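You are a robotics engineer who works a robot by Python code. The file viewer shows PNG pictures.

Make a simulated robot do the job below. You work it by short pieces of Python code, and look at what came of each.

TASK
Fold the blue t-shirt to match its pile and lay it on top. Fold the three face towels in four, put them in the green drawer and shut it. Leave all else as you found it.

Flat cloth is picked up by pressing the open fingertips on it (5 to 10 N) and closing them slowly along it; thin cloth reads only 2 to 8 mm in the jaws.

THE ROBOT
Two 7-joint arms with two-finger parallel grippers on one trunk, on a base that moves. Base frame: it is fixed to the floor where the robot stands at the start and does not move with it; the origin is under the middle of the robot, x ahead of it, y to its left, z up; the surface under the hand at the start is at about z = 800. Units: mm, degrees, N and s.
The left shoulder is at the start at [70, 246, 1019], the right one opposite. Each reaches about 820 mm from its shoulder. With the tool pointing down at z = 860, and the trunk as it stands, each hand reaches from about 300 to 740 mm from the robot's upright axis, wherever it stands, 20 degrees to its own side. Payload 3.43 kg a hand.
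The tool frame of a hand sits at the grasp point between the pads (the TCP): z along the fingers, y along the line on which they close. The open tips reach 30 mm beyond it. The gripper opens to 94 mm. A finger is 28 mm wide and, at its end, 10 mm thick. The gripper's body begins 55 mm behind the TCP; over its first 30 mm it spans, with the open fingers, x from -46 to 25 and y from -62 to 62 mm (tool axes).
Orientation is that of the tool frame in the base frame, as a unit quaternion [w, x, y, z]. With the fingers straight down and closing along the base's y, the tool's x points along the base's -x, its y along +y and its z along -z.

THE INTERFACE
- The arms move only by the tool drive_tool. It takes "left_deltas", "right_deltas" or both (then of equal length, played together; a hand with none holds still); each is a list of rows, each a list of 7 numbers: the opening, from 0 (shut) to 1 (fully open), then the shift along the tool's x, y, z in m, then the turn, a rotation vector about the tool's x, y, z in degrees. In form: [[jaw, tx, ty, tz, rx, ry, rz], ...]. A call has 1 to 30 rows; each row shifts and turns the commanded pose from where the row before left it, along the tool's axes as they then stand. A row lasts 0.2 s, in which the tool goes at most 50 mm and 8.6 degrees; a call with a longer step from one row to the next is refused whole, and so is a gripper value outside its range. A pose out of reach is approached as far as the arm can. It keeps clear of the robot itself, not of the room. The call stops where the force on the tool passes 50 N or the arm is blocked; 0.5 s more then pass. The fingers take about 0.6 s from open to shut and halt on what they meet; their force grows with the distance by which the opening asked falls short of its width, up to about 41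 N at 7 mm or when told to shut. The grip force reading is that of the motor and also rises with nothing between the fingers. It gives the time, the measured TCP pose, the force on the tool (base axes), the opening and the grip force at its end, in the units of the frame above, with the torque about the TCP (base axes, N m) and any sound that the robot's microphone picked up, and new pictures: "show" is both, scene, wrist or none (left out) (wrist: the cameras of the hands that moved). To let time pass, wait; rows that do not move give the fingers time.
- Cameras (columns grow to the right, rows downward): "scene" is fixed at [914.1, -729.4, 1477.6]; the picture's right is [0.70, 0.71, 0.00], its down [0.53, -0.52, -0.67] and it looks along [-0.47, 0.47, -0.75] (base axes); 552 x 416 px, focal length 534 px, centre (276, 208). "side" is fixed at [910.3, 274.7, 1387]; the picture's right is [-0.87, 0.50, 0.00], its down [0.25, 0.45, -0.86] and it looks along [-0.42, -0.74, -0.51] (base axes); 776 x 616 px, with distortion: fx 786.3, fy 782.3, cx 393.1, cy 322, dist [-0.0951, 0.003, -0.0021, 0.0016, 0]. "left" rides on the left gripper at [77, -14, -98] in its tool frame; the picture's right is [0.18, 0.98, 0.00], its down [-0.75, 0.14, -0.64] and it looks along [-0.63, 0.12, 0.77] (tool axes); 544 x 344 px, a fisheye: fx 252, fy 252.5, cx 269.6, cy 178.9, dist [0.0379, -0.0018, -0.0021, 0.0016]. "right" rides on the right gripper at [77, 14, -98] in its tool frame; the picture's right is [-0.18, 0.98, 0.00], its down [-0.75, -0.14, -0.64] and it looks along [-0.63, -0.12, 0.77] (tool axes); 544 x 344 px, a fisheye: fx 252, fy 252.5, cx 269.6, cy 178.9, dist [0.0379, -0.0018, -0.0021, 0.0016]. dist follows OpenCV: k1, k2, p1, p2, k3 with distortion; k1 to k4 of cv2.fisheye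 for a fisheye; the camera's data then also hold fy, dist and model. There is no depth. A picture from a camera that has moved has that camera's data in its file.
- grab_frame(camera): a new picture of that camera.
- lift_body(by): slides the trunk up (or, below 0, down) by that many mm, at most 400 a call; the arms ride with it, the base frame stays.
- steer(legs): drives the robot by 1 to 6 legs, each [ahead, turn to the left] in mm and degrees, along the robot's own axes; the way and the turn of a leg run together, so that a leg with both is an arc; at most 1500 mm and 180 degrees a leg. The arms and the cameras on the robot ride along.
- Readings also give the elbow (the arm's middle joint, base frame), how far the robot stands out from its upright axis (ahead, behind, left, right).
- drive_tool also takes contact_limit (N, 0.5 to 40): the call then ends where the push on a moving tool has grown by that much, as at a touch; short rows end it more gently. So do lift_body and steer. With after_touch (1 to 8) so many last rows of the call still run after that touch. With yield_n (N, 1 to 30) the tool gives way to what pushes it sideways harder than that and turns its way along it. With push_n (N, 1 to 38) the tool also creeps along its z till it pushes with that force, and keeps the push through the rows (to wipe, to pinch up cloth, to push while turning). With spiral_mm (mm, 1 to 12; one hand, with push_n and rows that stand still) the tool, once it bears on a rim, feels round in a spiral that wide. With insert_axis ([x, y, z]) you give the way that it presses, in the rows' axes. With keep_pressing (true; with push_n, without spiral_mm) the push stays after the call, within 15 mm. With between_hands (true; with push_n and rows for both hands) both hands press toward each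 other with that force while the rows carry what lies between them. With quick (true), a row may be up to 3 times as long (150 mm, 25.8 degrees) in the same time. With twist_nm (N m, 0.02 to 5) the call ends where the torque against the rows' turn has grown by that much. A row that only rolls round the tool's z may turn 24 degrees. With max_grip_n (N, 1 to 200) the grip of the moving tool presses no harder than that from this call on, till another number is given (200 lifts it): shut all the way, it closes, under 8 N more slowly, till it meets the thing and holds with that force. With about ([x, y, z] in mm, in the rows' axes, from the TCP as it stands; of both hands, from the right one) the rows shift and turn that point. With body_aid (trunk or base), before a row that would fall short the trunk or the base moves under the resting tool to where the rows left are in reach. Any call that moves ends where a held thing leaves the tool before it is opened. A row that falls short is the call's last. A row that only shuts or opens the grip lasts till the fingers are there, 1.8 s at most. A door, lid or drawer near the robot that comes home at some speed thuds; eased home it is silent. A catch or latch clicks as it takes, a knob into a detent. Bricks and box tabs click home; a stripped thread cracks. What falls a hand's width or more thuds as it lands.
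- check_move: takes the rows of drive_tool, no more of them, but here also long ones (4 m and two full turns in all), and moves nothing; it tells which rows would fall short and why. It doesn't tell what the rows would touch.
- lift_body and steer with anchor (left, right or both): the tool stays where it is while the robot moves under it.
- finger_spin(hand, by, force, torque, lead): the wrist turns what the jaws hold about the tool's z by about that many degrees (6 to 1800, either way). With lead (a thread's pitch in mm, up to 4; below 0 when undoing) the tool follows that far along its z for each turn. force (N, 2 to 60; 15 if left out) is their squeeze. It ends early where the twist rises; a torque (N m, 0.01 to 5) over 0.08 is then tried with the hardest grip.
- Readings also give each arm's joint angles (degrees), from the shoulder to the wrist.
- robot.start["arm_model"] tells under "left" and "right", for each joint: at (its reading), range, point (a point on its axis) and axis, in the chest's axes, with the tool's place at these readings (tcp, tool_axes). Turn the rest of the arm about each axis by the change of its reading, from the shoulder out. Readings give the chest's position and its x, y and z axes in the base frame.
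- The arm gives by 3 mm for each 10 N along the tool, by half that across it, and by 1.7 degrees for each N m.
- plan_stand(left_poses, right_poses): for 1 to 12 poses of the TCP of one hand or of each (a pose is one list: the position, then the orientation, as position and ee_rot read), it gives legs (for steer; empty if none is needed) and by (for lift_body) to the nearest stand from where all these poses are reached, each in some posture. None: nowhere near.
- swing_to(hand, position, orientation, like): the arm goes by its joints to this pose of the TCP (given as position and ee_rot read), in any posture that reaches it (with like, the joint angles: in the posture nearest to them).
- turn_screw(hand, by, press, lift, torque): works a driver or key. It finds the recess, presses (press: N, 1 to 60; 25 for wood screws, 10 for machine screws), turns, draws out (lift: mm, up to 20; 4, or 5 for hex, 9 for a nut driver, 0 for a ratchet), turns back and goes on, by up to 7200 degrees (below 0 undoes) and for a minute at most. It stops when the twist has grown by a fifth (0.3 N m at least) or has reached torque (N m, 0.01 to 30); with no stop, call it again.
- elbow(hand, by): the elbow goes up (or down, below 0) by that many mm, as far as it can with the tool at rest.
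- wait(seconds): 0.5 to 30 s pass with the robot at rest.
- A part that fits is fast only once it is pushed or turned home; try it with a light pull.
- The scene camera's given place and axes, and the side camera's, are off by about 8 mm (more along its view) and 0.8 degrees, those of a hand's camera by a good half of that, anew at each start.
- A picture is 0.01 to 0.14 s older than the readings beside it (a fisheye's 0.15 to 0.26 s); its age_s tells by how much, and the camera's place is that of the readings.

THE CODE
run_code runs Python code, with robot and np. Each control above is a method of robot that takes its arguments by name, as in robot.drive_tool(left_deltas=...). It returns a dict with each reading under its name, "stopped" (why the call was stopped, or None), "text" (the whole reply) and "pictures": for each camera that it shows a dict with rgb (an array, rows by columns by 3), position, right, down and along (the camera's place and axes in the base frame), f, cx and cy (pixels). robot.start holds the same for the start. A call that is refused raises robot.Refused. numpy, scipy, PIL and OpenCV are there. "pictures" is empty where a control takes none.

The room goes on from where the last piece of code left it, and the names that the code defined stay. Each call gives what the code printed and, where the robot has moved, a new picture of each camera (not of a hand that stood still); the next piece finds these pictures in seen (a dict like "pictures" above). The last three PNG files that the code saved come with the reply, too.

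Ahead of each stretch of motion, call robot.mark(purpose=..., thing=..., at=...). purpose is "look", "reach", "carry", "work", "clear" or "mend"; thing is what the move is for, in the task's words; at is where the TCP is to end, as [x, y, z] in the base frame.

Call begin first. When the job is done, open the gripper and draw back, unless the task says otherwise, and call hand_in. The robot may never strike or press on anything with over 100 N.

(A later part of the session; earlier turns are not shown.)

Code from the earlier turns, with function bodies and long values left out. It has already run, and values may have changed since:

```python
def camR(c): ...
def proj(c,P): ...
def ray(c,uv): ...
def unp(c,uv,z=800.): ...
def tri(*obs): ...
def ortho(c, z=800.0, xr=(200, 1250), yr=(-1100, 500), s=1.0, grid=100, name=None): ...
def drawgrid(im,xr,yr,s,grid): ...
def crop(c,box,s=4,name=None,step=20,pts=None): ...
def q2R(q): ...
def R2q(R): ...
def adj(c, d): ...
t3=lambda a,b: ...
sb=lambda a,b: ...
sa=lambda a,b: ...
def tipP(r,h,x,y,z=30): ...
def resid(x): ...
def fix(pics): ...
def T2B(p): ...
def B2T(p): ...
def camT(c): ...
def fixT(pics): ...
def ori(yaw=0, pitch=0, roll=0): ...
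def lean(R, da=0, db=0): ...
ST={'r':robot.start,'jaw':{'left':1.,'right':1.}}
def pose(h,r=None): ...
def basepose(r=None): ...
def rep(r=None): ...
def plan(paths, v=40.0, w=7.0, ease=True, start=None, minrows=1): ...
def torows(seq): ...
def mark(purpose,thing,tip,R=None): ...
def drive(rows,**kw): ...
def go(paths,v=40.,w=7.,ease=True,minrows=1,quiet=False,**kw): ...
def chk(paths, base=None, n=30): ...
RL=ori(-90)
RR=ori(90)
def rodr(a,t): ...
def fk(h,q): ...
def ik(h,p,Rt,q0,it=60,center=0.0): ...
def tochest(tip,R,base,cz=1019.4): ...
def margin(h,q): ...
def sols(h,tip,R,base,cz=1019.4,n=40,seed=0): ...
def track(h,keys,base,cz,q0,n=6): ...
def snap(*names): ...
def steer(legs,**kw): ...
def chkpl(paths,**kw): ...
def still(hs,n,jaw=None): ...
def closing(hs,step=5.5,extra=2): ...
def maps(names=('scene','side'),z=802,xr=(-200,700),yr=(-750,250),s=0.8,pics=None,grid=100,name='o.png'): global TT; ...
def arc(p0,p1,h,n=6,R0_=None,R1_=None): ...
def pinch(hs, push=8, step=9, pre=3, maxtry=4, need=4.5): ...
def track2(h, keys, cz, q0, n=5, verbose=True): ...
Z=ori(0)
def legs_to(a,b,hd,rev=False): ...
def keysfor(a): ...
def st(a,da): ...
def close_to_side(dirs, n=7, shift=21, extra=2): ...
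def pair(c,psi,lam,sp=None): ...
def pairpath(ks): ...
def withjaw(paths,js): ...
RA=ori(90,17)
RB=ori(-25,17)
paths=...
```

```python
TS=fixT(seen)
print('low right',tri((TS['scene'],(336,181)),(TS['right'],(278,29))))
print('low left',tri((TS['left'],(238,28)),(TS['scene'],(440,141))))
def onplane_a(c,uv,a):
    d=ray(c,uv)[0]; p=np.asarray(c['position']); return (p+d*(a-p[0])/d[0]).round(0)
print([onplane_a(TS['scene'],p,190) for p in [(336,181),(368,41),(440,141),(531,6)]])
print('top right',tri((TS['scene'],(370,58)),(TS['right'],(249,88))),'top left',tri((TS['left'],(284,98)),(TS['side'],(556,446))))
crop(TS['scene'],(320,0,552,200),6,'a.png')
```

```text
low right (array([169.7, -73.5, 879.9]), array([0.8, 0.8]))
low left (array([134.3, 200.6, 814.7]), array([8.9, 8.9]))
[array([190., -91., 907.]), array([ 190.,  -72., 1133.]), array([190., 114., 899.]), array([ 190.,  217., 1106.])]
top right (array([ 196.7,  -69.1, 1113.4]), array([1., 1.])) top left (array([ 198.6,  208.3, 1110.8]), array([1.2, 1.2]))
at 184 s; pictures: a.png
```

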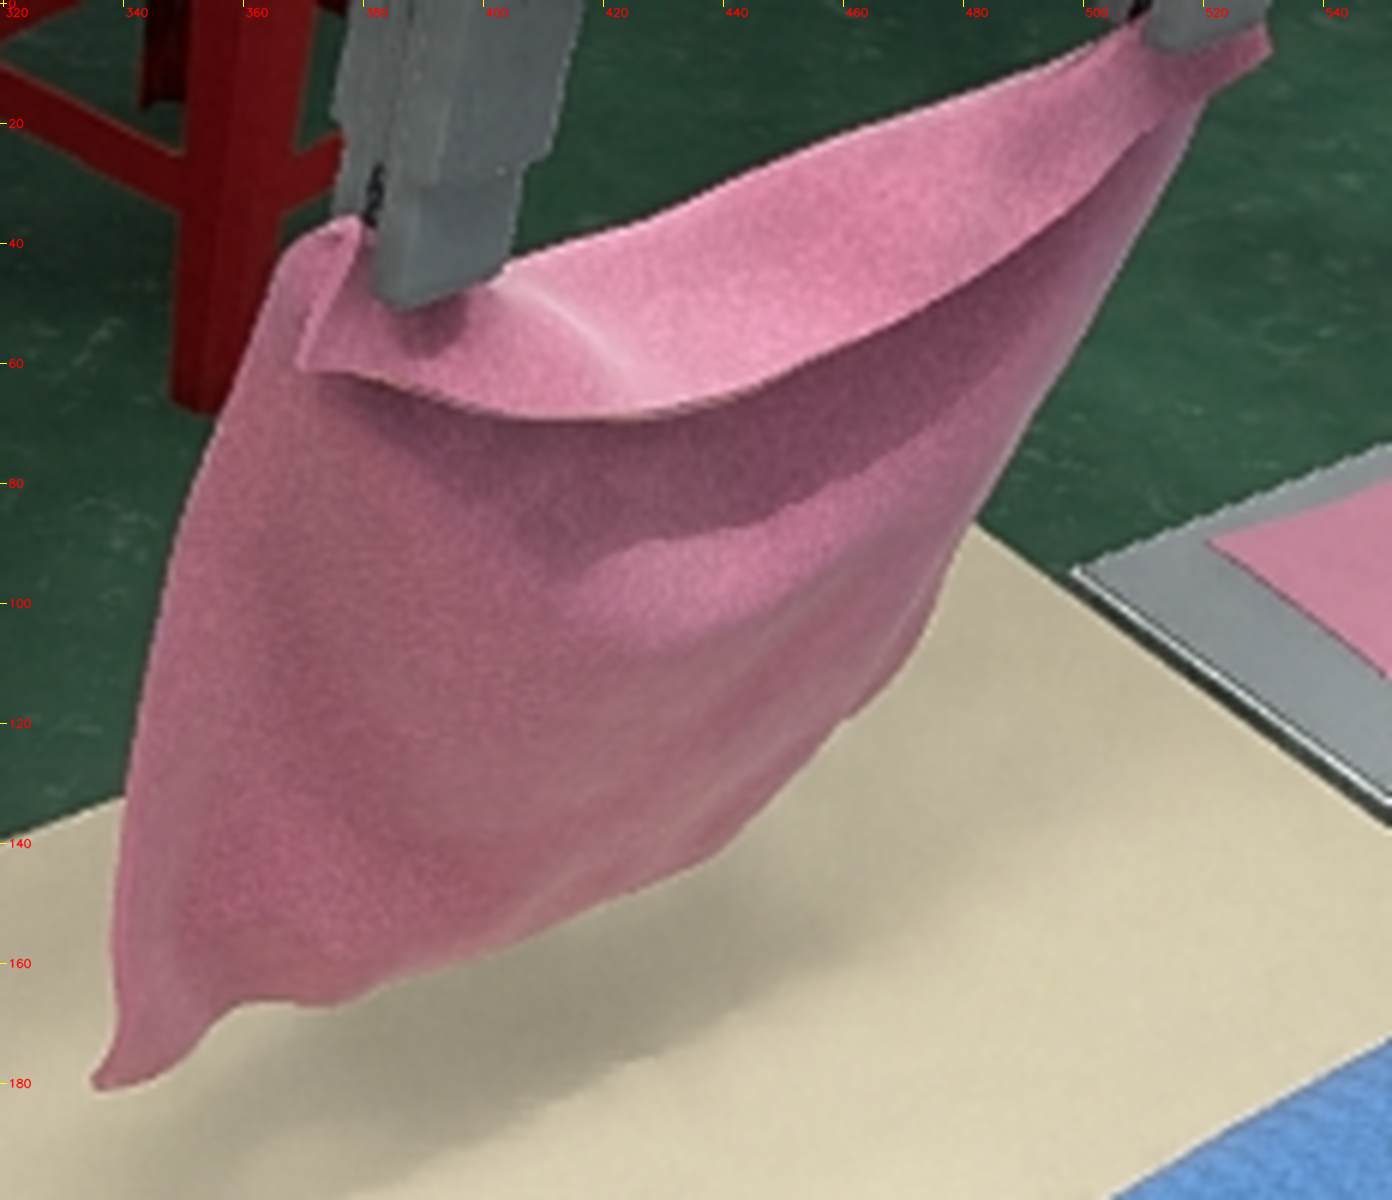

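```python
def two(a,z,bc,sp,da=0,jaw=None):
    return {'left':((a,bc+sp/2,z),lean(RL,da),jaw),'right':((a,bc-sp/2,z),lean(RR,da),jaw)}
def twopath(ks): 
    P=[two(*k) for k in ks]; return {h:[p[h] for p in P] for h in('left','right')}
bc,sp=70,227
ks=[(262,1092,bc,sp,6),(287,1052,bc,sp,10),(262,1030,bc,sp,10),(190,988,bc,sp,8),(110,920,bc,sp,4),(55,868,bc,sp,0)]
chkpl(twopath(ks),v=28)
mark('work','pink face towel',(55,bc+sp/2,868))
r=go(twopath(ks),v=28)
maps(('scene','left','right'),z=804,xr=(-20,340),yr=(-130,270),s=1.35,grid=50)
```

```text
17 every row is in reach
t 191.3 stopped None base [-296.1   33.5   11.4] chest z 1167.9
  left tip [ 54.6 183.8 868.4] z [ 0.  0. -1.] yaw -90.0 w 3.8 gf 40.8 F [-0.2  1.4  0.5] elb [ -55.  463. 1239.] q [109, 32, 58, 122, -66, -74, 5]
  right tip [ 55.3 -42.9 868.1] z [ 0.01  0.   -1.  ] yaw 90.0 w 3.4 gf 35.5 F [ 0.5 -2.5  0.7] elb [  30. -379. 1083.] q [62, 55, 101, 136, -74, -113, 38]
   ["left joints allow a turn about the tool's z of: [190.0, -230.0]", "right joints allow a turn about the tool's z of: [140.0, -230.0]"]
  rows 17 err {'left': array([-0.4,  0.3,  0.4]), 'right': array([0.3, 0.6, 0.1])}
at 191 s; pictures: scene, right, left, side, o.png
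```

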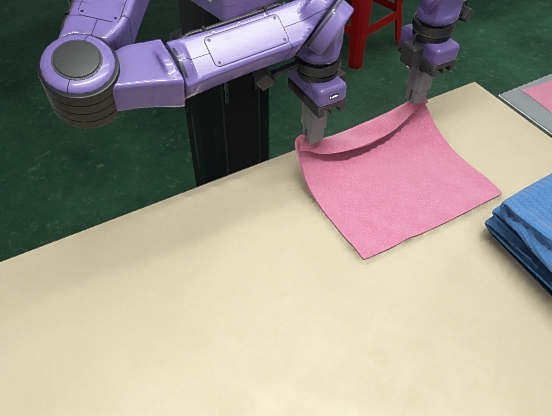

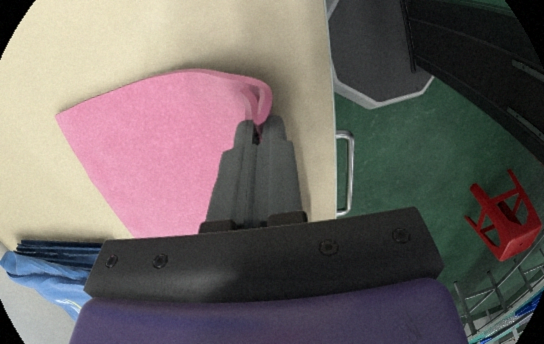

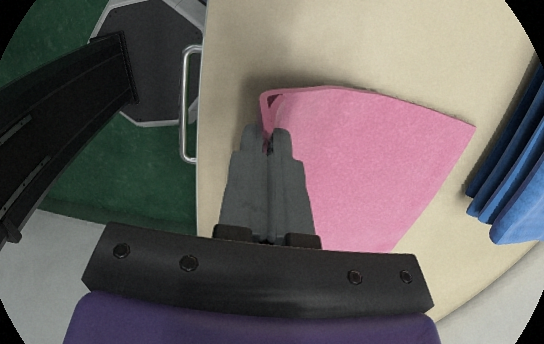

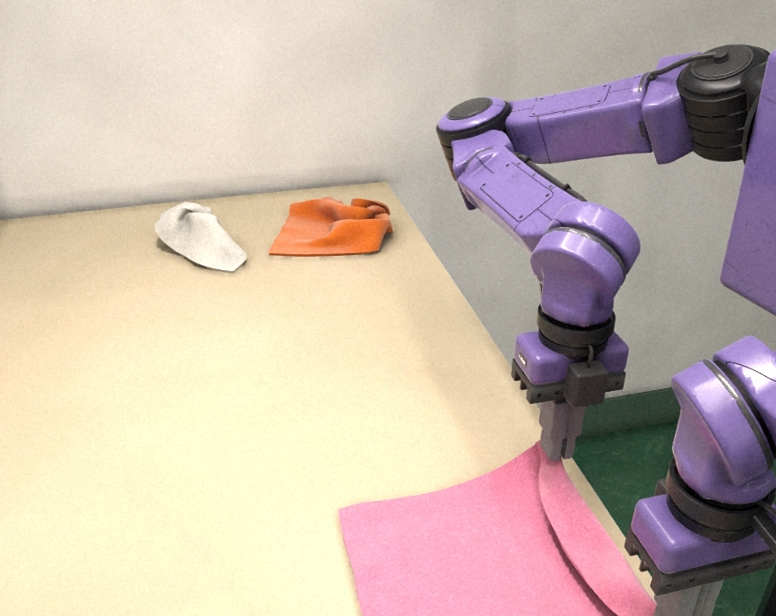

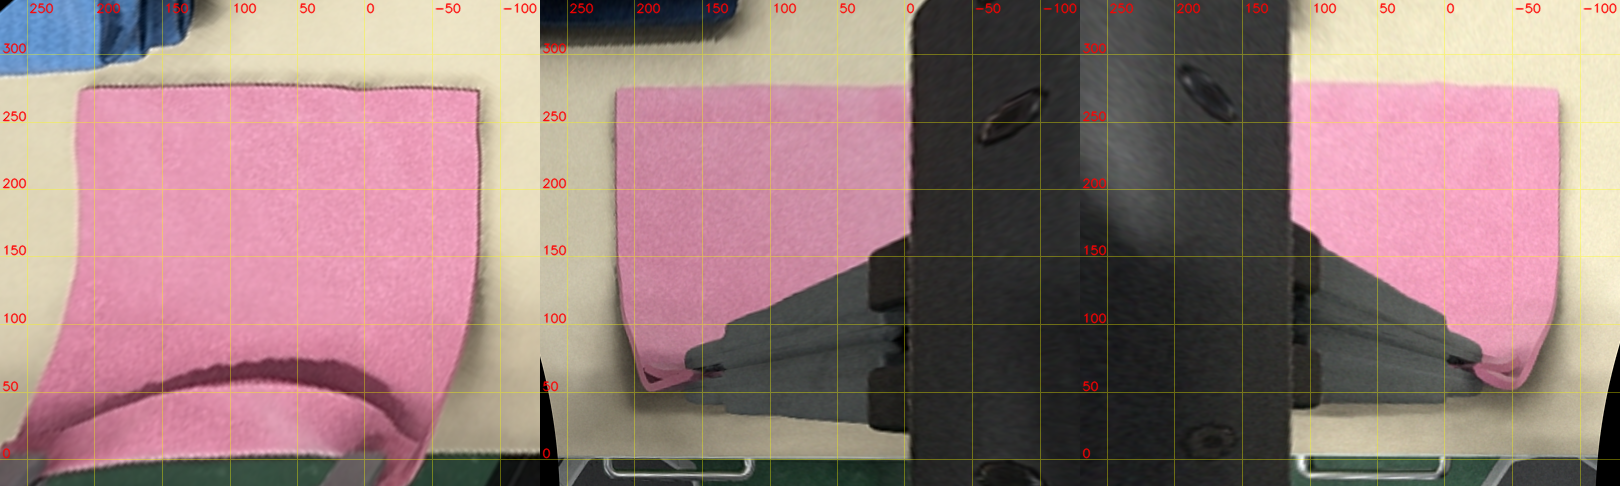

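```python
ks=[(105,893,68,232,8),(170,884,66,235,18),(215,852,65,236,22),(230,822,65,236,20)]
chkpl(twopath(ks),v=22)
mark('work','pink face towel',(230,183,822))
r=go(twopath(ks),v=22)
maps(('scene','left','right'),z=808,xr=(50,340),yr=(-130,270),s=1.35,grid=50)
```

```text
11 every row is in reach
t 194.7 stopped None base [-296.1   33.5   11.4] chest z 1168.2
  left tip [229.2 183.7 820.7] z [ 0.33  0.   -0.94] yaw -90.0 w 3.8 gf 41.3 F [-0.2 -1.1  0.5] elb [ -19.  422. 1189.] q [97, 21, 59, 95, -89, -62, -2]
  right tip [229.8 -53.3 820.3] z [ 0.34 -0.   -0.94] yaw 90.1 w 3.4 gf 35.0 F [-0.3  0.6  0.9] elb [  32. -364. 1061.] q [57, 51, 103, 114, -104, -97, 15]
   ["left joints allow a turn about the tool's z of: [170.0, -170.0]", "right joints allow a turn about the tool's z of: [160.0, -190.0]"]
  rows 11 err {'left': array([-0.8,  0.7, -1.3]), 'right': array([-0.2, -0.3, -1.7])}
at 195 s; pictures: scene, right, left, side, o.png
```

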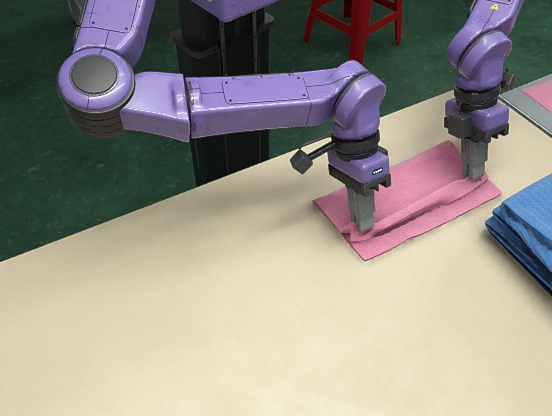

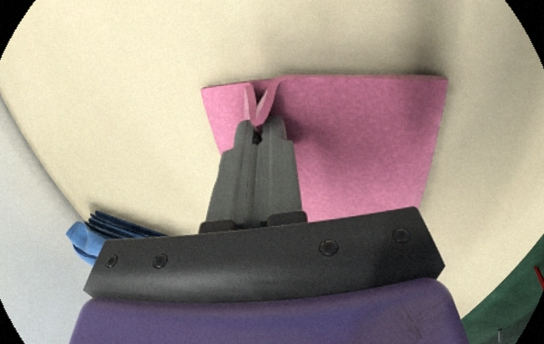

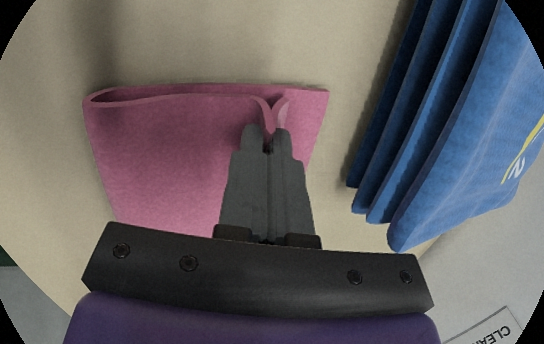

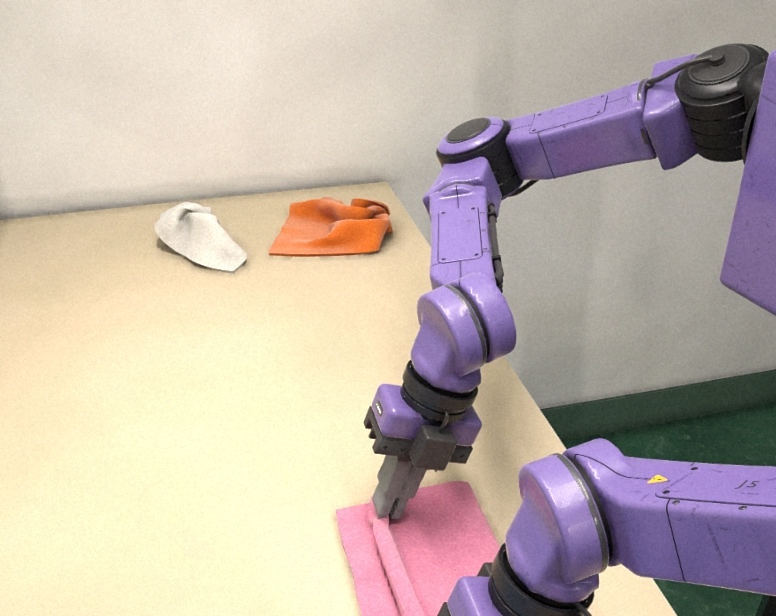

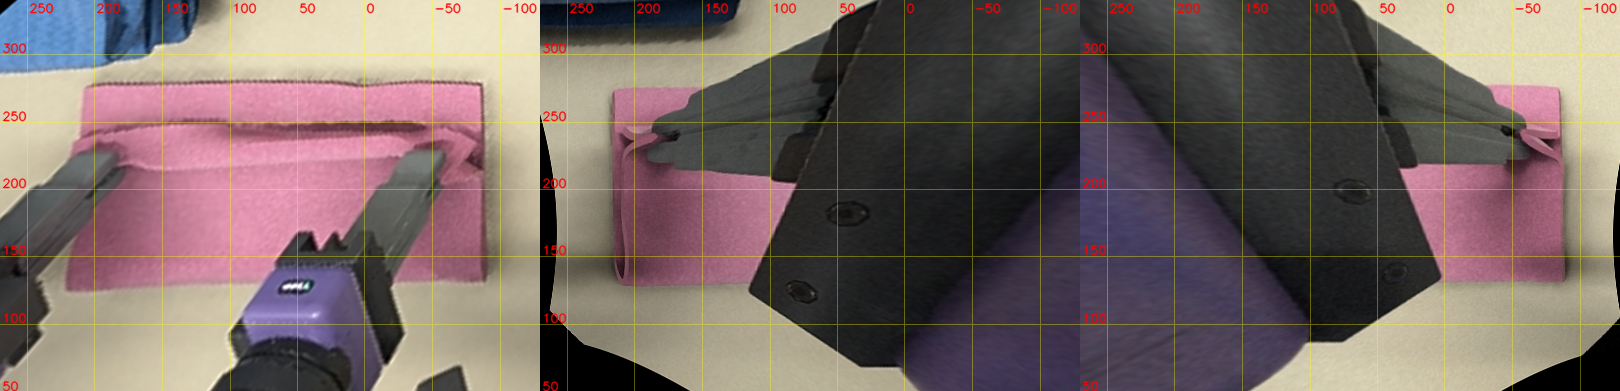

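```python
mark('clear','pink face towel',(255,190,900))
r=go(twopath([(231,821,65,236,18,26)]),minrows=3,ease=False,quiet=True)
r=go(twopath([(252,822,65,236,12,30),(262,850,65,236,10,34)]),v=18,ease=False,quiet=True)
mark('reach','pink face towel',(203,-73,806))
RE=lean(Z,0,8)
paths={'left':[((240,230,900),lean(RL,6),34),((200,300,950),RL,34)],'right':[((235,-65,880),ori(55),34),((203,-73,850),RE,36)]}
chkpl(paths,w=8.3)
r=go(paths,w=8.3)
maps(('scene','right'),z=808,xr=(50,340),yr=(-130,270),s=2,grid=50)
```

```text
13 every row is in reach
t 200.5 stopped None base [-296.1   33.5   11.4] chest z 1168.6
  left tip [199.5 300.5 950.9] z [ 0.  0. -1.] yaw -90.0 w 34.3 gf 0.1 F [ 0.4  1.2 -0.1] elb [ -73.  484. 1240.] q [110, 37, 65, 93, -48, -92, -24]
  right tip [201.9 -73.4 849.8] z [ 0.    0.14 -0.99] yaw 0.1 w 34.3 gf 0.0 F [-0.5 -5.6 -0.9] elb [  25. -390. 1096.] q [64, 58, 103, 111, -74, -95, 91]
   ["left joints allow a turn about the tool's z of: [160.0, -260.0]", "right joints allow a turn about the tool's z of: [80.0, -270.0]"]
  rows 13 err {'left': array([-0.5,  0.5,  0.9]), 'right': array([-1.1, -0.4, -0.2])}
at 201 s; pictures: scene, right, left, side, o.png
```

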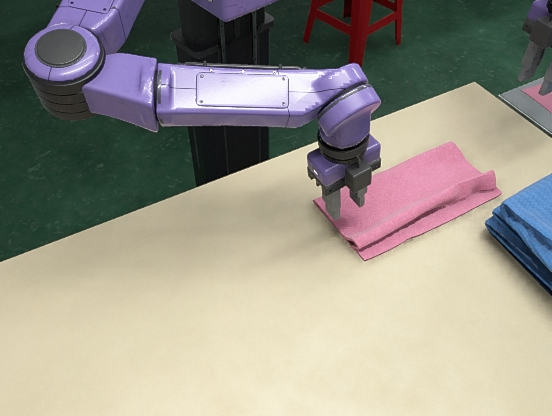

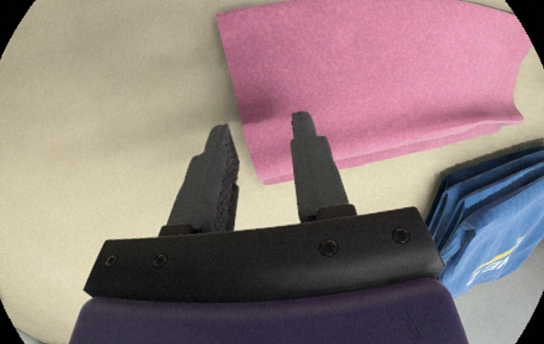

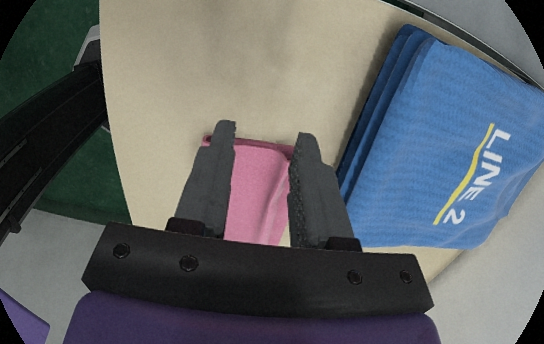

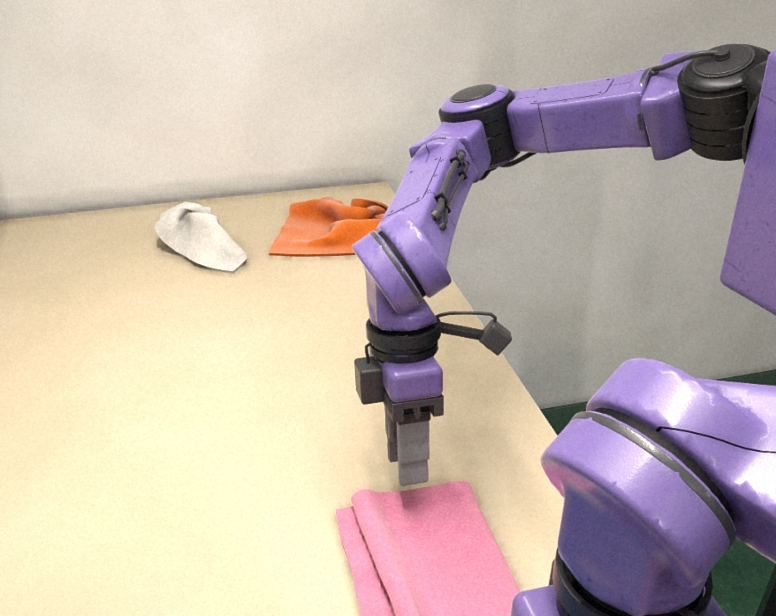

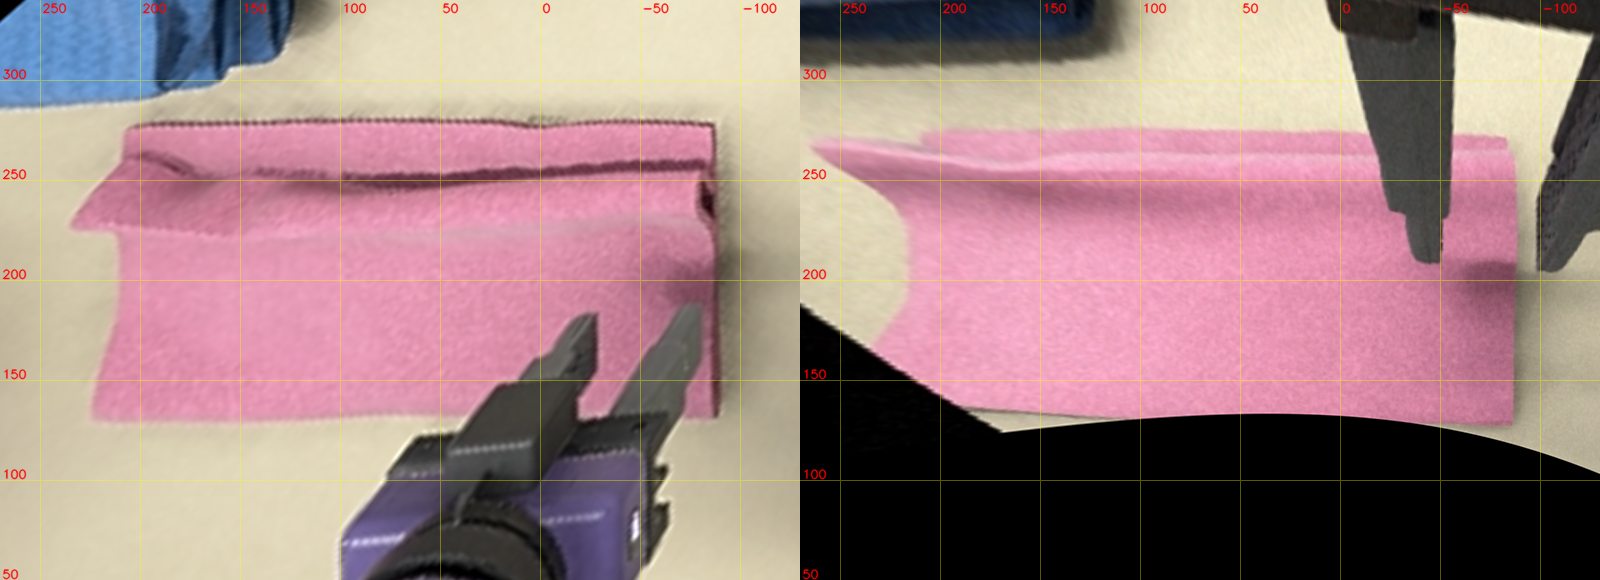

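```python
mark('mend','pink face towel',(254,180,809))
paths={'left':[((232,200,880),RL,0),((238,182,838),RL,0)],'right':[((222,-48,852),Z,60),((236,-35,836),Z,70)]}
r=go(paths,v=36,quiet=True)
r=go({'left':[((245,182,820),RL),((254,182,808),RL)],'right':[((243,-35,820),Z),((252,-35,808),Z)]},v=8,contact_limit=7)
mark('reach','pink face towel',(203,-73,806))
paths={'left':[((258,184,835),RL,0),((235,240,905),RL,20),((200,310,950),RL,30)],'right':[((256,-37,835),Z,66),((230,-58,856),lean(Z,0,4),46),((203,-73,845),RE,36)]}
r=go(paths,v=32)
maps(('scene','right'),z=808,xr=(50,340),yr=(-130,270),s=2,grid=50)
```

```text
t 204.6 stopped None base [-296.2   33.4   11.4] chest z 1167.6
  left tip [253.9 181.5 809.3] z [ 0. -0. -1.] yaw -89.9 w 0.0 gf 32.1 F [-1.  -0.5  3.5] elb [   4.  366. 1157.] q [90, 10, 64, 65, -55, -78, -26]
  right tip [251.5 -35.2 809.2] z [ 0. -0. -1.] yaw 0.1 w 70.3 gf 0.0 F [-1.1  0.5  2.6] elb [  70. -312. 1075.] q [66, 40, 99, 90, -77, -101, 93]
   ["left joints allow a turn about the tool's z of: [150.0, -230.0]", "right joints allow a turn about the tool's z of: [80.0, -260.0]"]
  rows 6 err {'left': array([-0.1, -0.5,  1.3]), 'right': array([-0.5, -0.2,  1.2])}
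t 207.1 stopped None base [-296.1   33.5   11.4] chest z 1169.1
  left tip [200.2 310.4 948.5] z [ 0.01  0.01 -1.  ] yaw -90.0 w 28.8 gf 0.0 F [ 0.2 -0.7  0.2] elb [ -77.  489. 1237.] q [109, 38, 65, 93, -49, -92, -25]
  right tip [203.1 -73.2 843.5] z [ 0.    0.14 -0.99] yaw -0.4 w 37.2 gf 0.2 F [ 0.4  0.2 -0.1] elb [  25. -388. 1095.] q [64, 57, 102, 110, -75, -94, 91]
   ["left joints allow a turn about the tool's z of: [160.0, -260.0]", "right joints allow a turn about the tool's z of: [80.0, -260.0]"]
  rows 9 err {'left': array([ 0.2,  0.4, -1.5]), 'right': array([ 0.1, -0.2, -1.5])}
at 207 s; pictures: scene, right, left, side, o.png
```

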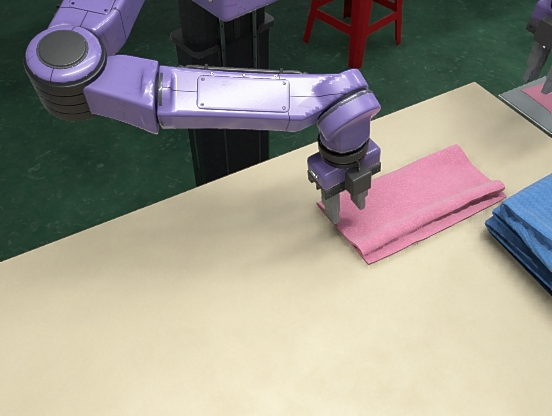

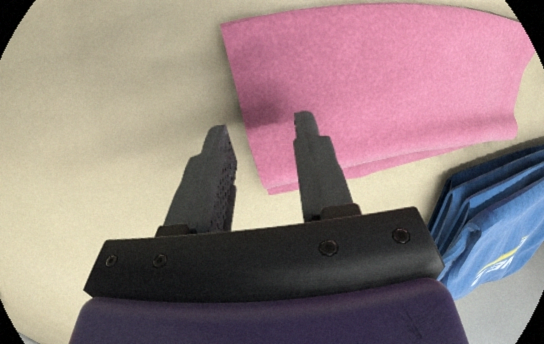

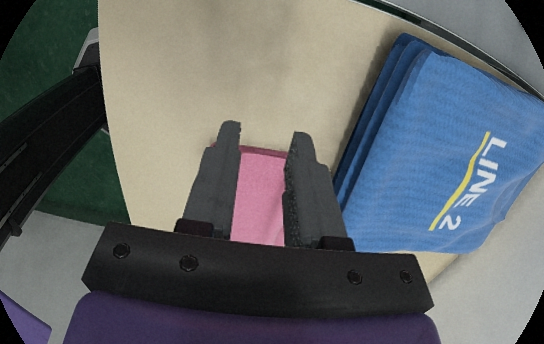

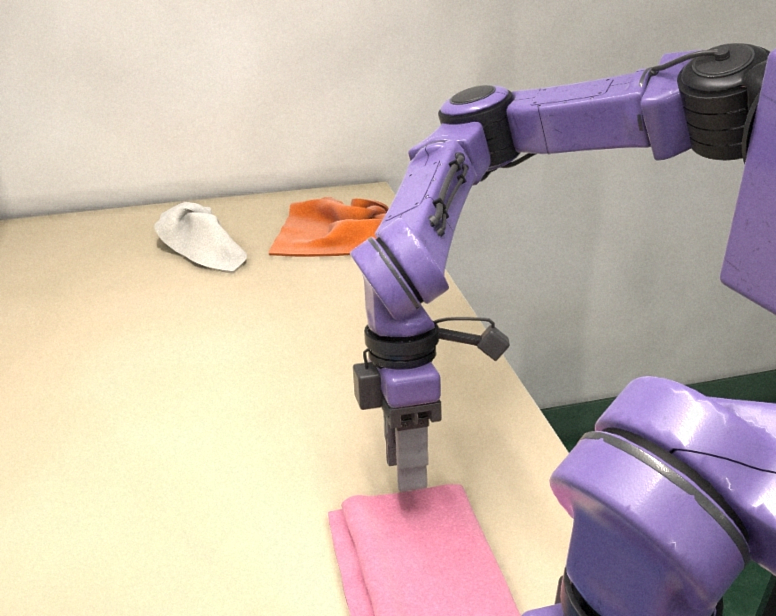

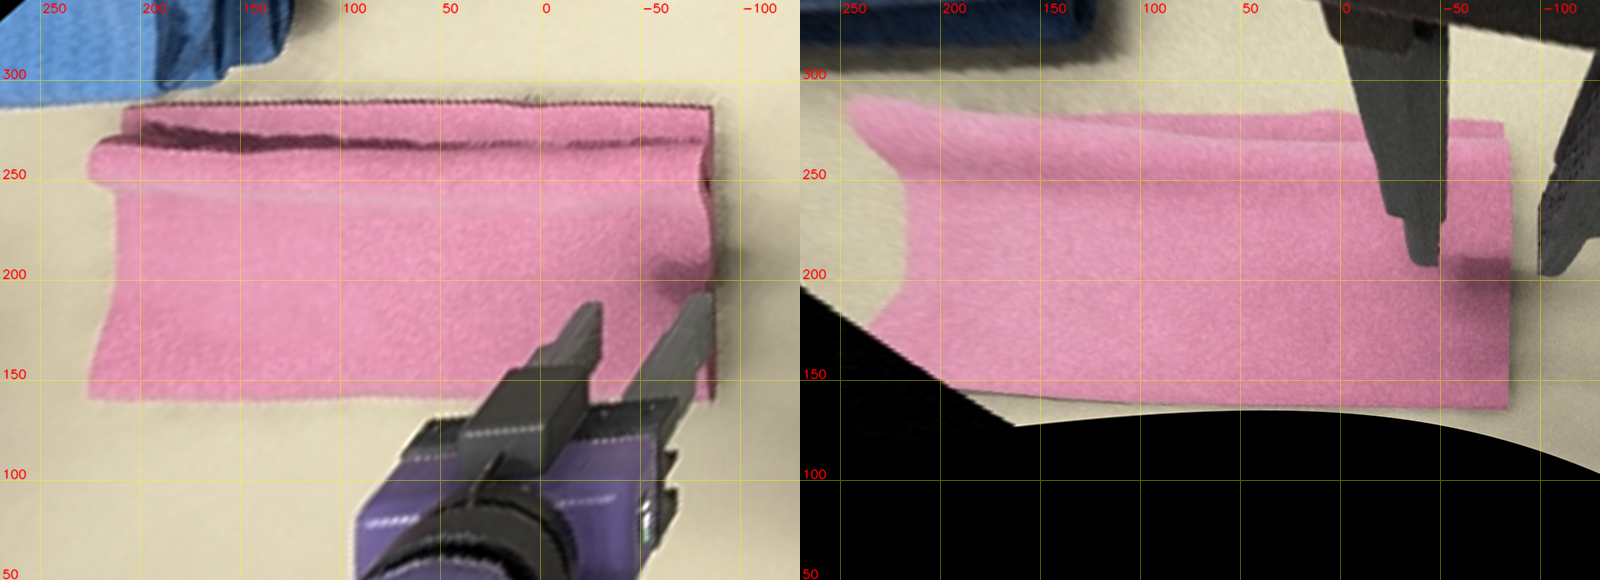

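```python
RE=lean(Z,0,5)
def pressdown(hs,push=7,need=4,pre=4,maxtry=4):
    F0={h:ST['r'][h+'_wrist_force'][2] for h in hs}
    for i in range(maxtry):
        r=drive(still(hs,pre),push_n=push)
        F={h:round(r[h+'_wrist_force'][2]-min(F0[h],1.5),1) for h in hs}; print('  press',F,{h:pose(h)[0].round(1) for h in hs})
        if min(F.values())>need: break
    return r
r=go({'right':[((208,-71,807),RE,38)]},v=20,quiet=True)
mark('work','pink face towel',(208,-56,805))
r=pressdown(['right'])
r=drive(close_to_side({'right':[0,1,0]},n=6,shift=15,extra=1),push_n=7); rep()
```

```text
press {'right': 6.6} {'right': array([208.4, -70.3, 802.9])}
t 216.1 stopped None base [-296.1   33.5   11.4] chest z 1168.9
  left tip [199.7 310.5 948.9] z [ 0.01  0.01 -1.  ] yaw -89.9 w 28.8 gf 0.1 F [ 0.1 -0.2 -0.5] elb [ -76.  489. 1237.] q [109, 38, 65, 93, -49, -92, -24]
  right tip [208.4 -56.1 804.6] z [ 0.    0.09 -1.  ] yaw 0.2 w 8.2 gf 20.7 F [ 0.7 -0.9  7. ] elb [  41. -361. 1077.] q [62, 51, 99, 104, -80, -93, 92]
   ['left_mean force: [0.07, -0.24, -0.53]', 'right_mean force: [0.37, -0.98, 6.91]', "right joints allow a turn about the tool's z of: [80.0, -260.0]"]
at 216 s; pictures: scene, right, side
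```

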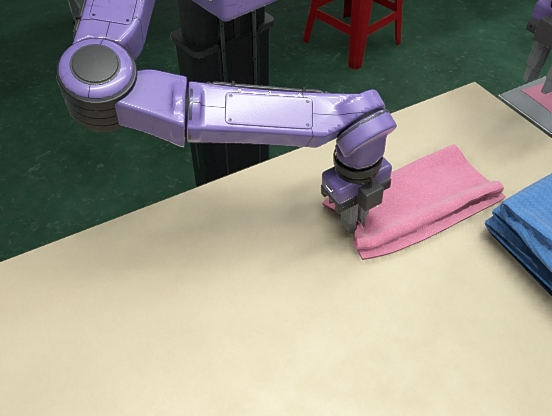

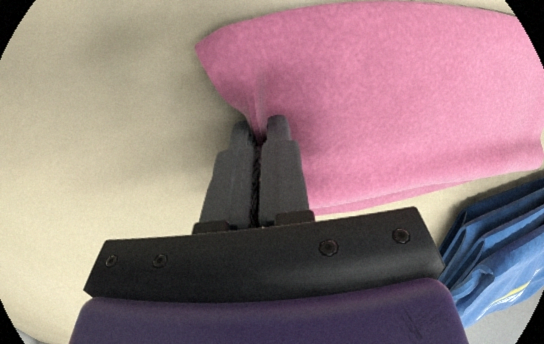

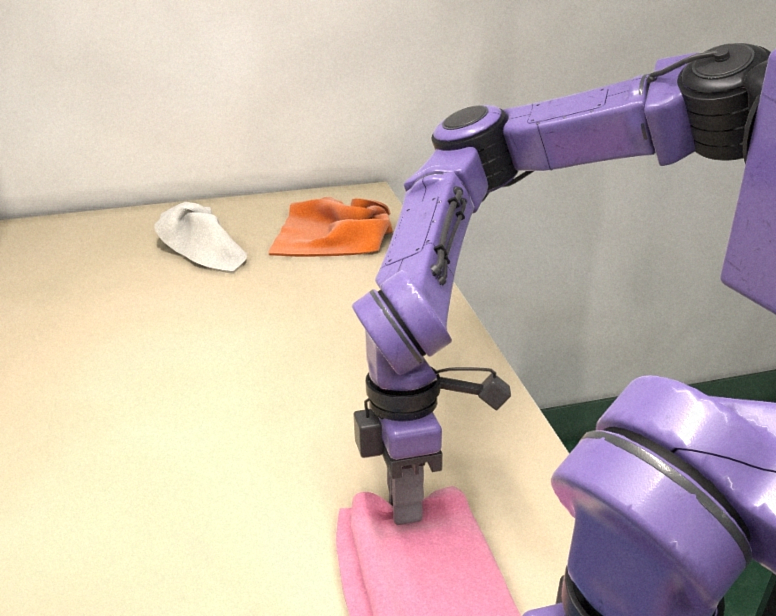

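```python
p0,_=pose('right')
arcR=[((208,-42,850),lean(Z,0,3)),((208,5,892),lean(Z,2,-4)),((208,63,905),lean(Z,5,-10)),((208,125,887),lean(Z,8,-16)),((208,162,852),lean(Z,10,-20)),((208,175,826),lean(Z,10,-22))]
arcL=[((170,335,960),RL),((120,365,980),RL),((60,390,1000),RL),((60,390,1000),RL),((60,390,1000),RL),((60,390,1000),RL)]
chkpl({'right':arcR,'left':arcL},v=24)
mark('work','pink face towel',(208,175,826))
r=go({'right':arcR[:3],'left':arcL[:3]},v=28)
```

```text
16 every row is in reach
t 218.4 stopped None base [-296.1   33.5   11.4] chest z 1168.2
  left tip [ 61.  390.5 998.9] z [ 0. -0. -1.] yaw -90.0 w 28.8 gf 0.1 F [-0.2 -0.5 -0.1] elb [-225.  567. 1227.] q [127, 71, 59, 122, -45, -106, -20]
  right tip [208.3  63.7 901.9] z [ 0.09 -0.17 -0.98] yaw -0.5 w 7.7 gf 19.0 F [-0.2  0.6 -1. ] elb [ 108. -223. 1135.] q [83, 22, 90, 92, -62, -119, 121]
   ["left joints allow a turn about the tool's z of: [160.0, -280.0]", "right joints allow a turn about the tool's z of: [100.0, -310.0]"]
  rows 8 err {'right': array([ 0.3,  0.7, -3.1]), 'left': array([ 1. ,  0.5, -1.1])}
at 218 s; pictures: scene, right, left, side
```

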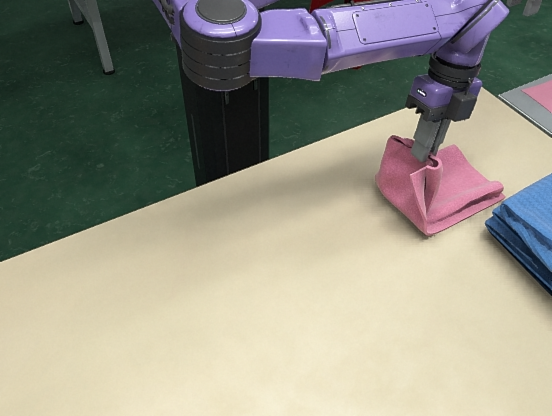

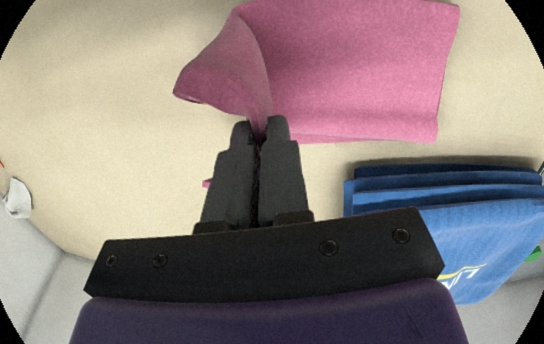

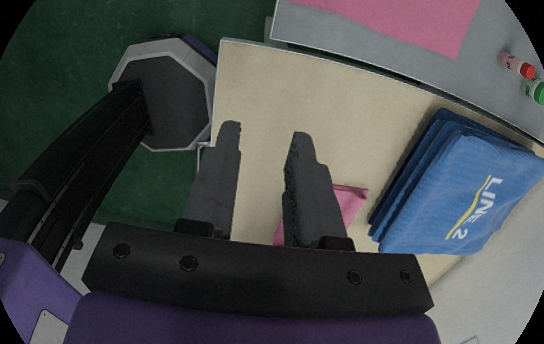

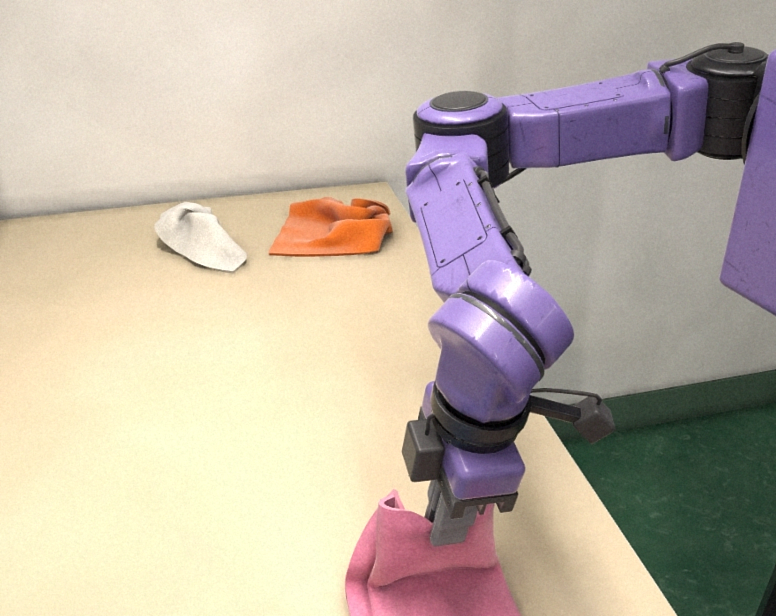

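```python
TS=fixT(seen); print('left end',unp(TS['right'],(459,6),815).round(0),unp(TS['right'],(437,141),805).round(0))
for ln in (-40,-32):
    arcR=[((209,125,888),lean(Z,8,-20)),((210,162,855),lean(Z,12,ln+8)),((210,177,828),lean(Z,14,ln))]
    pl=plan({'right':arcR},v=22); t=robot.check_move(right_deltas=torows(pl['right']))['text']; print(ln,t)
    if 'every row' in t: break
r=go({'right':arcR},v=22)
maps(('scene','right'),z=815,xr=(80,340),yr=(0,300),s=2.4,grid=50)
```

```text
left end [148. 211. 815.] [288. 219. 805.]
-40 right hand would fall short: row 8, 9 (row 8: joint 2 at its end (1 is at the shoulder); short by 18.0 mm and 4.0 degrees; no clear posture reaches the last pose from here; it does with the base 100.0 mm ahead and 0.0 to the left; it does with the tool turned by [29.0, -5.0, 7.0] degrees about the base axes; with body_aid the robot looks for a place from which the rows are in reach)
-32 right hand would fall short: row 9 (row 9: joint 2 at its end (1 is at the shoulder); short by 5.0 mm and 1.0 degrees; the last pose is in reach with the trunk moved by -50.0 mm; with body_aid the robot looks for a place from which the rows are in reach)
t 221.0 stopped None base [-296.1   33.5   11.4] chest z 1168.3
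  left tip [ 61.  390.9 998.9] z [ 0. -0. -1.] yaw -90.0 w 28.8 gf 0.0 F [-0.2 -0.1 -0.2] elb [-225.  567. 1227.] q [127, 71, 59, 122, -45, -106, -20]
  right tip [209.  175.6 831.9] z [ 0.22 -0.51 -0.83] yaw -4.3 w 6.0 gf 12.0 F [ 0.   2.1 -0.8] elb [  35.  -11. 1103.] q [77, -23, 76, 37, -68, -126, 118]
   ['right hand out of reach, approached as far as the arm can: row 9 (row 9: joint 2 at its end (1 is at the shoulder); short by 5.0 mm and 1.0 degrees)', "right joints allow a turn about the tool's z of: [40.0, -220.0]"]
  rows 9 err {'right': array([-1. , -1.4,  3.9])}
at 221 s; pictures: scene, right, side, o.png
```

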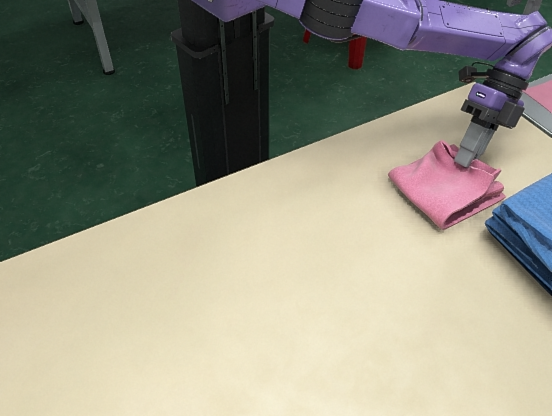

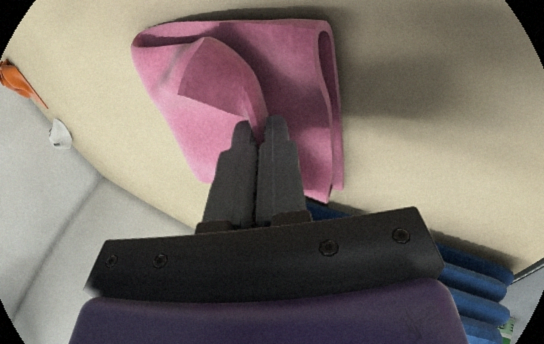

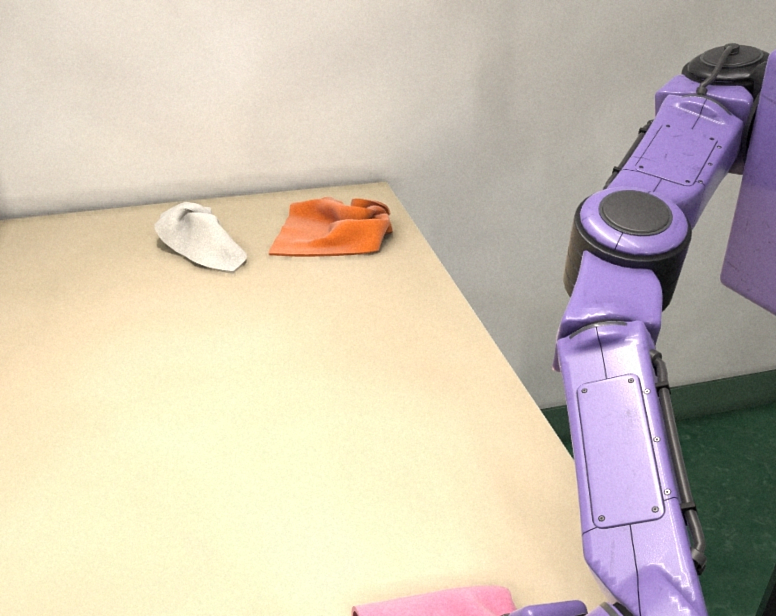

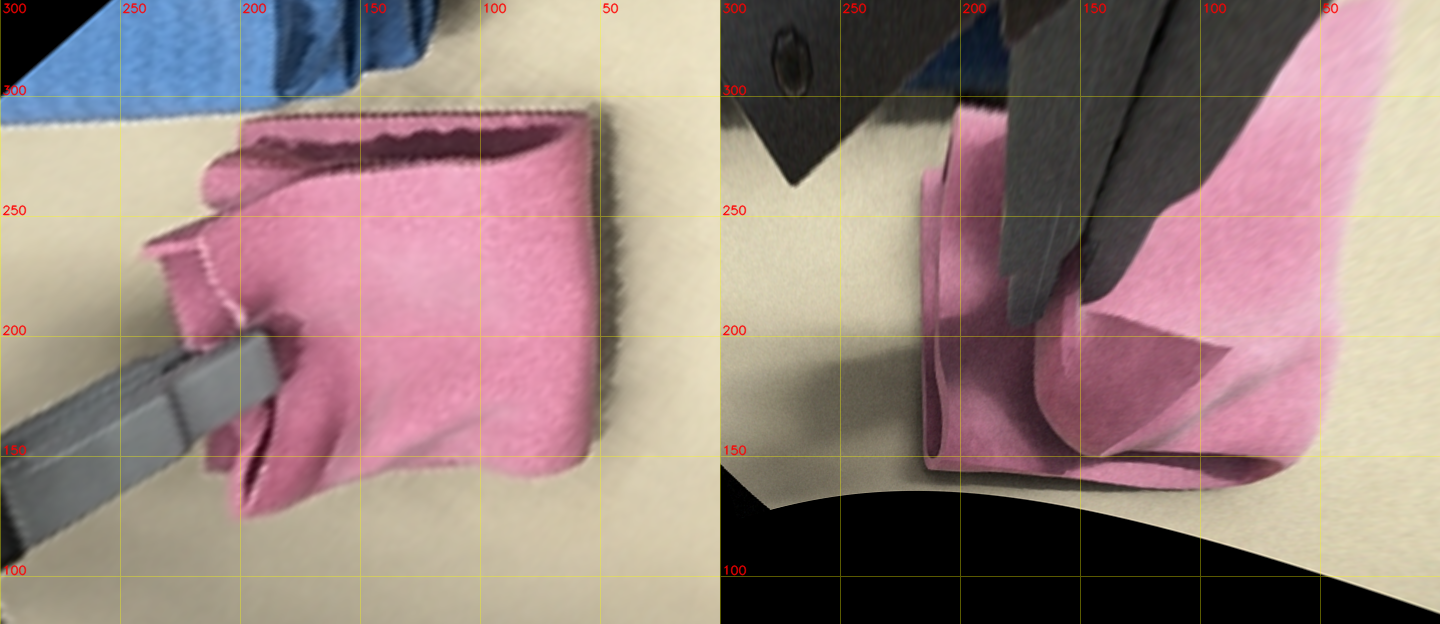

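```python
r=go({'right':[((210,186,826),lean(Z,14,-25))]},minrows=2,ease=False,quiet=True)
mark('clear','pink face towel',(205,215,900))
r=go({'right':[((210,187,827),lean(Z,14,-24),24)]},minrows=3,ease=False,quiet=True)
paths={'right':[((210,210,824),lean(Z,14,-12),24),((210,228,832),lean(Z,14,-4),24),((190,190,905),lean(Z,10,0),30)]}
chkpl(paths,v=22); r=go(paths,v=22)
TT=snap(); crop(TT['scene'],(370,120,520,250),8,'a.png')
```

```text
9 every row is in reach
t 225.8 stopped None base [-296.1   33.5   11.4] chest z 1168.6
  left tip [ 61.  391.2 998.7] z [ 0. -0. -1.] yaw -89.9 w 28.8 gf 0.1 F [-0.  -0.3 -0.2] elb [-225.  567. 1227.] q [127, 71, 59, 122, -45, -106, -20]
  right tip [189.9 189.7 905.5] z [ 0.17  0.01 -0.98] yaw 0.3 w 30.2 gf 0.1 F [ 0.2  1.3 -0.7] elb [ 105. -144. 1139.] q [84, 7, 89, 82, -72, -105, 120]
   ["right joints allow a turn about the tool's z of: [80.0, -290.0]"]
  rows 9 err {'right': array([-0.1, -0.3,  0.5])}
at 226 s; pictures: scene, right, side, a.png
```

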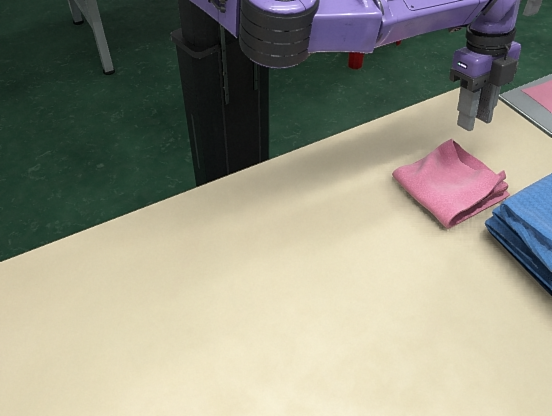

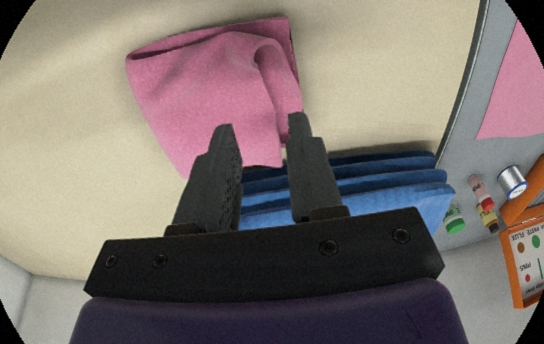

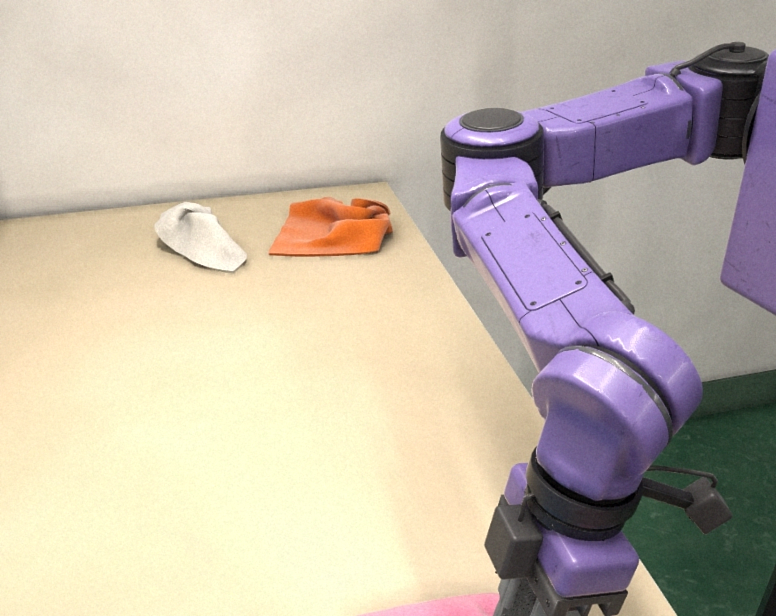

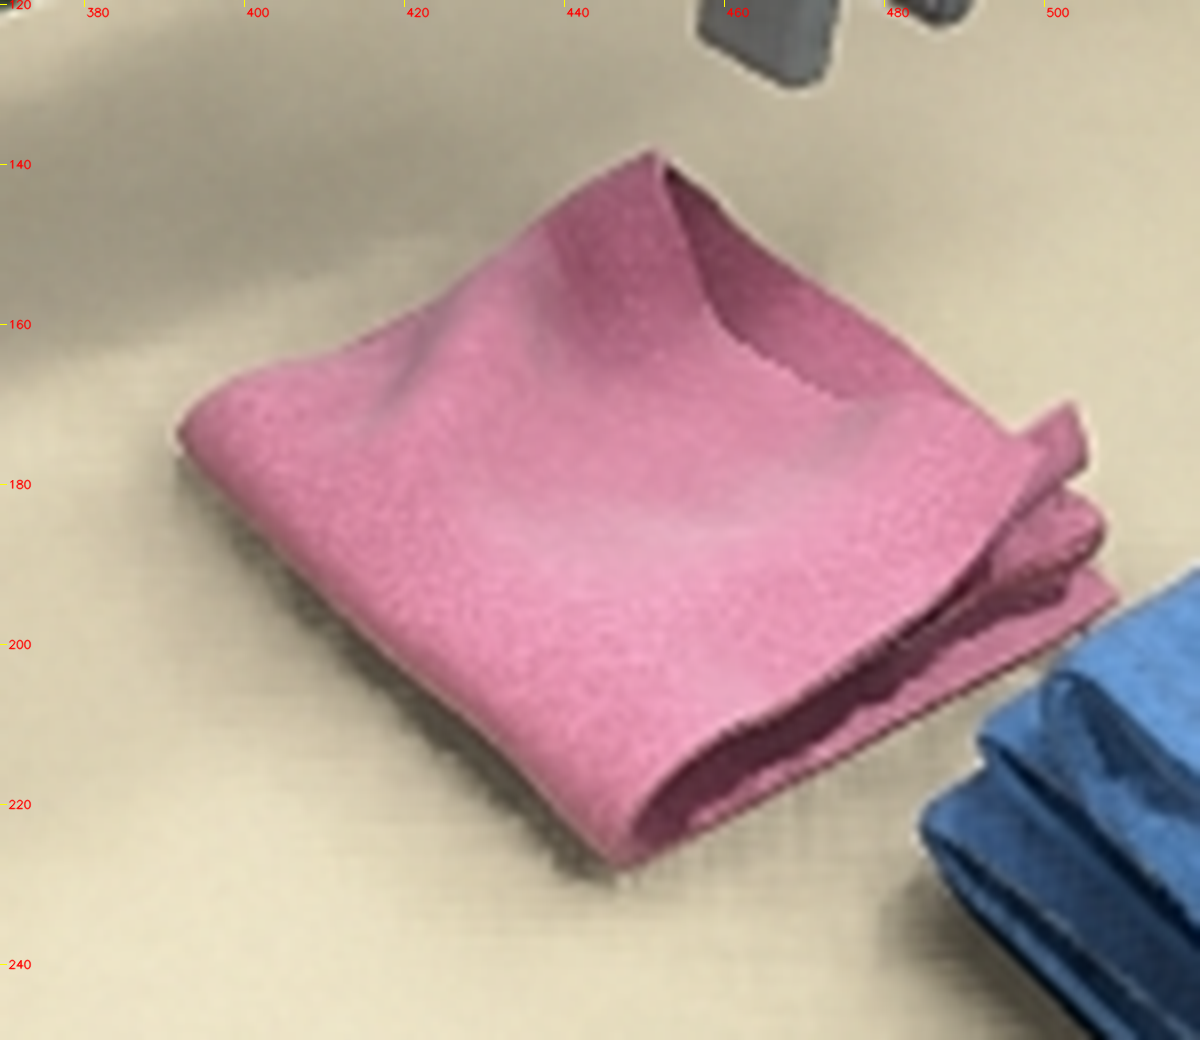

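```python
print(tri((TT['scene'],(451.5,138.5)),(TT['right'],(256,47))), tri((TT['scene'],(391.5,174)),(TT['right'],(126,57))))
crop(TT['right'],(110,0,330,190),5,'a.png')
```

```text
(array([154.2, 190.2, 845.2]), array([0.4, 0.4])) (array([144.6,  70. , 805.3]), array([0.4, 0.4]))
at 226 s; pictures: a.png
```

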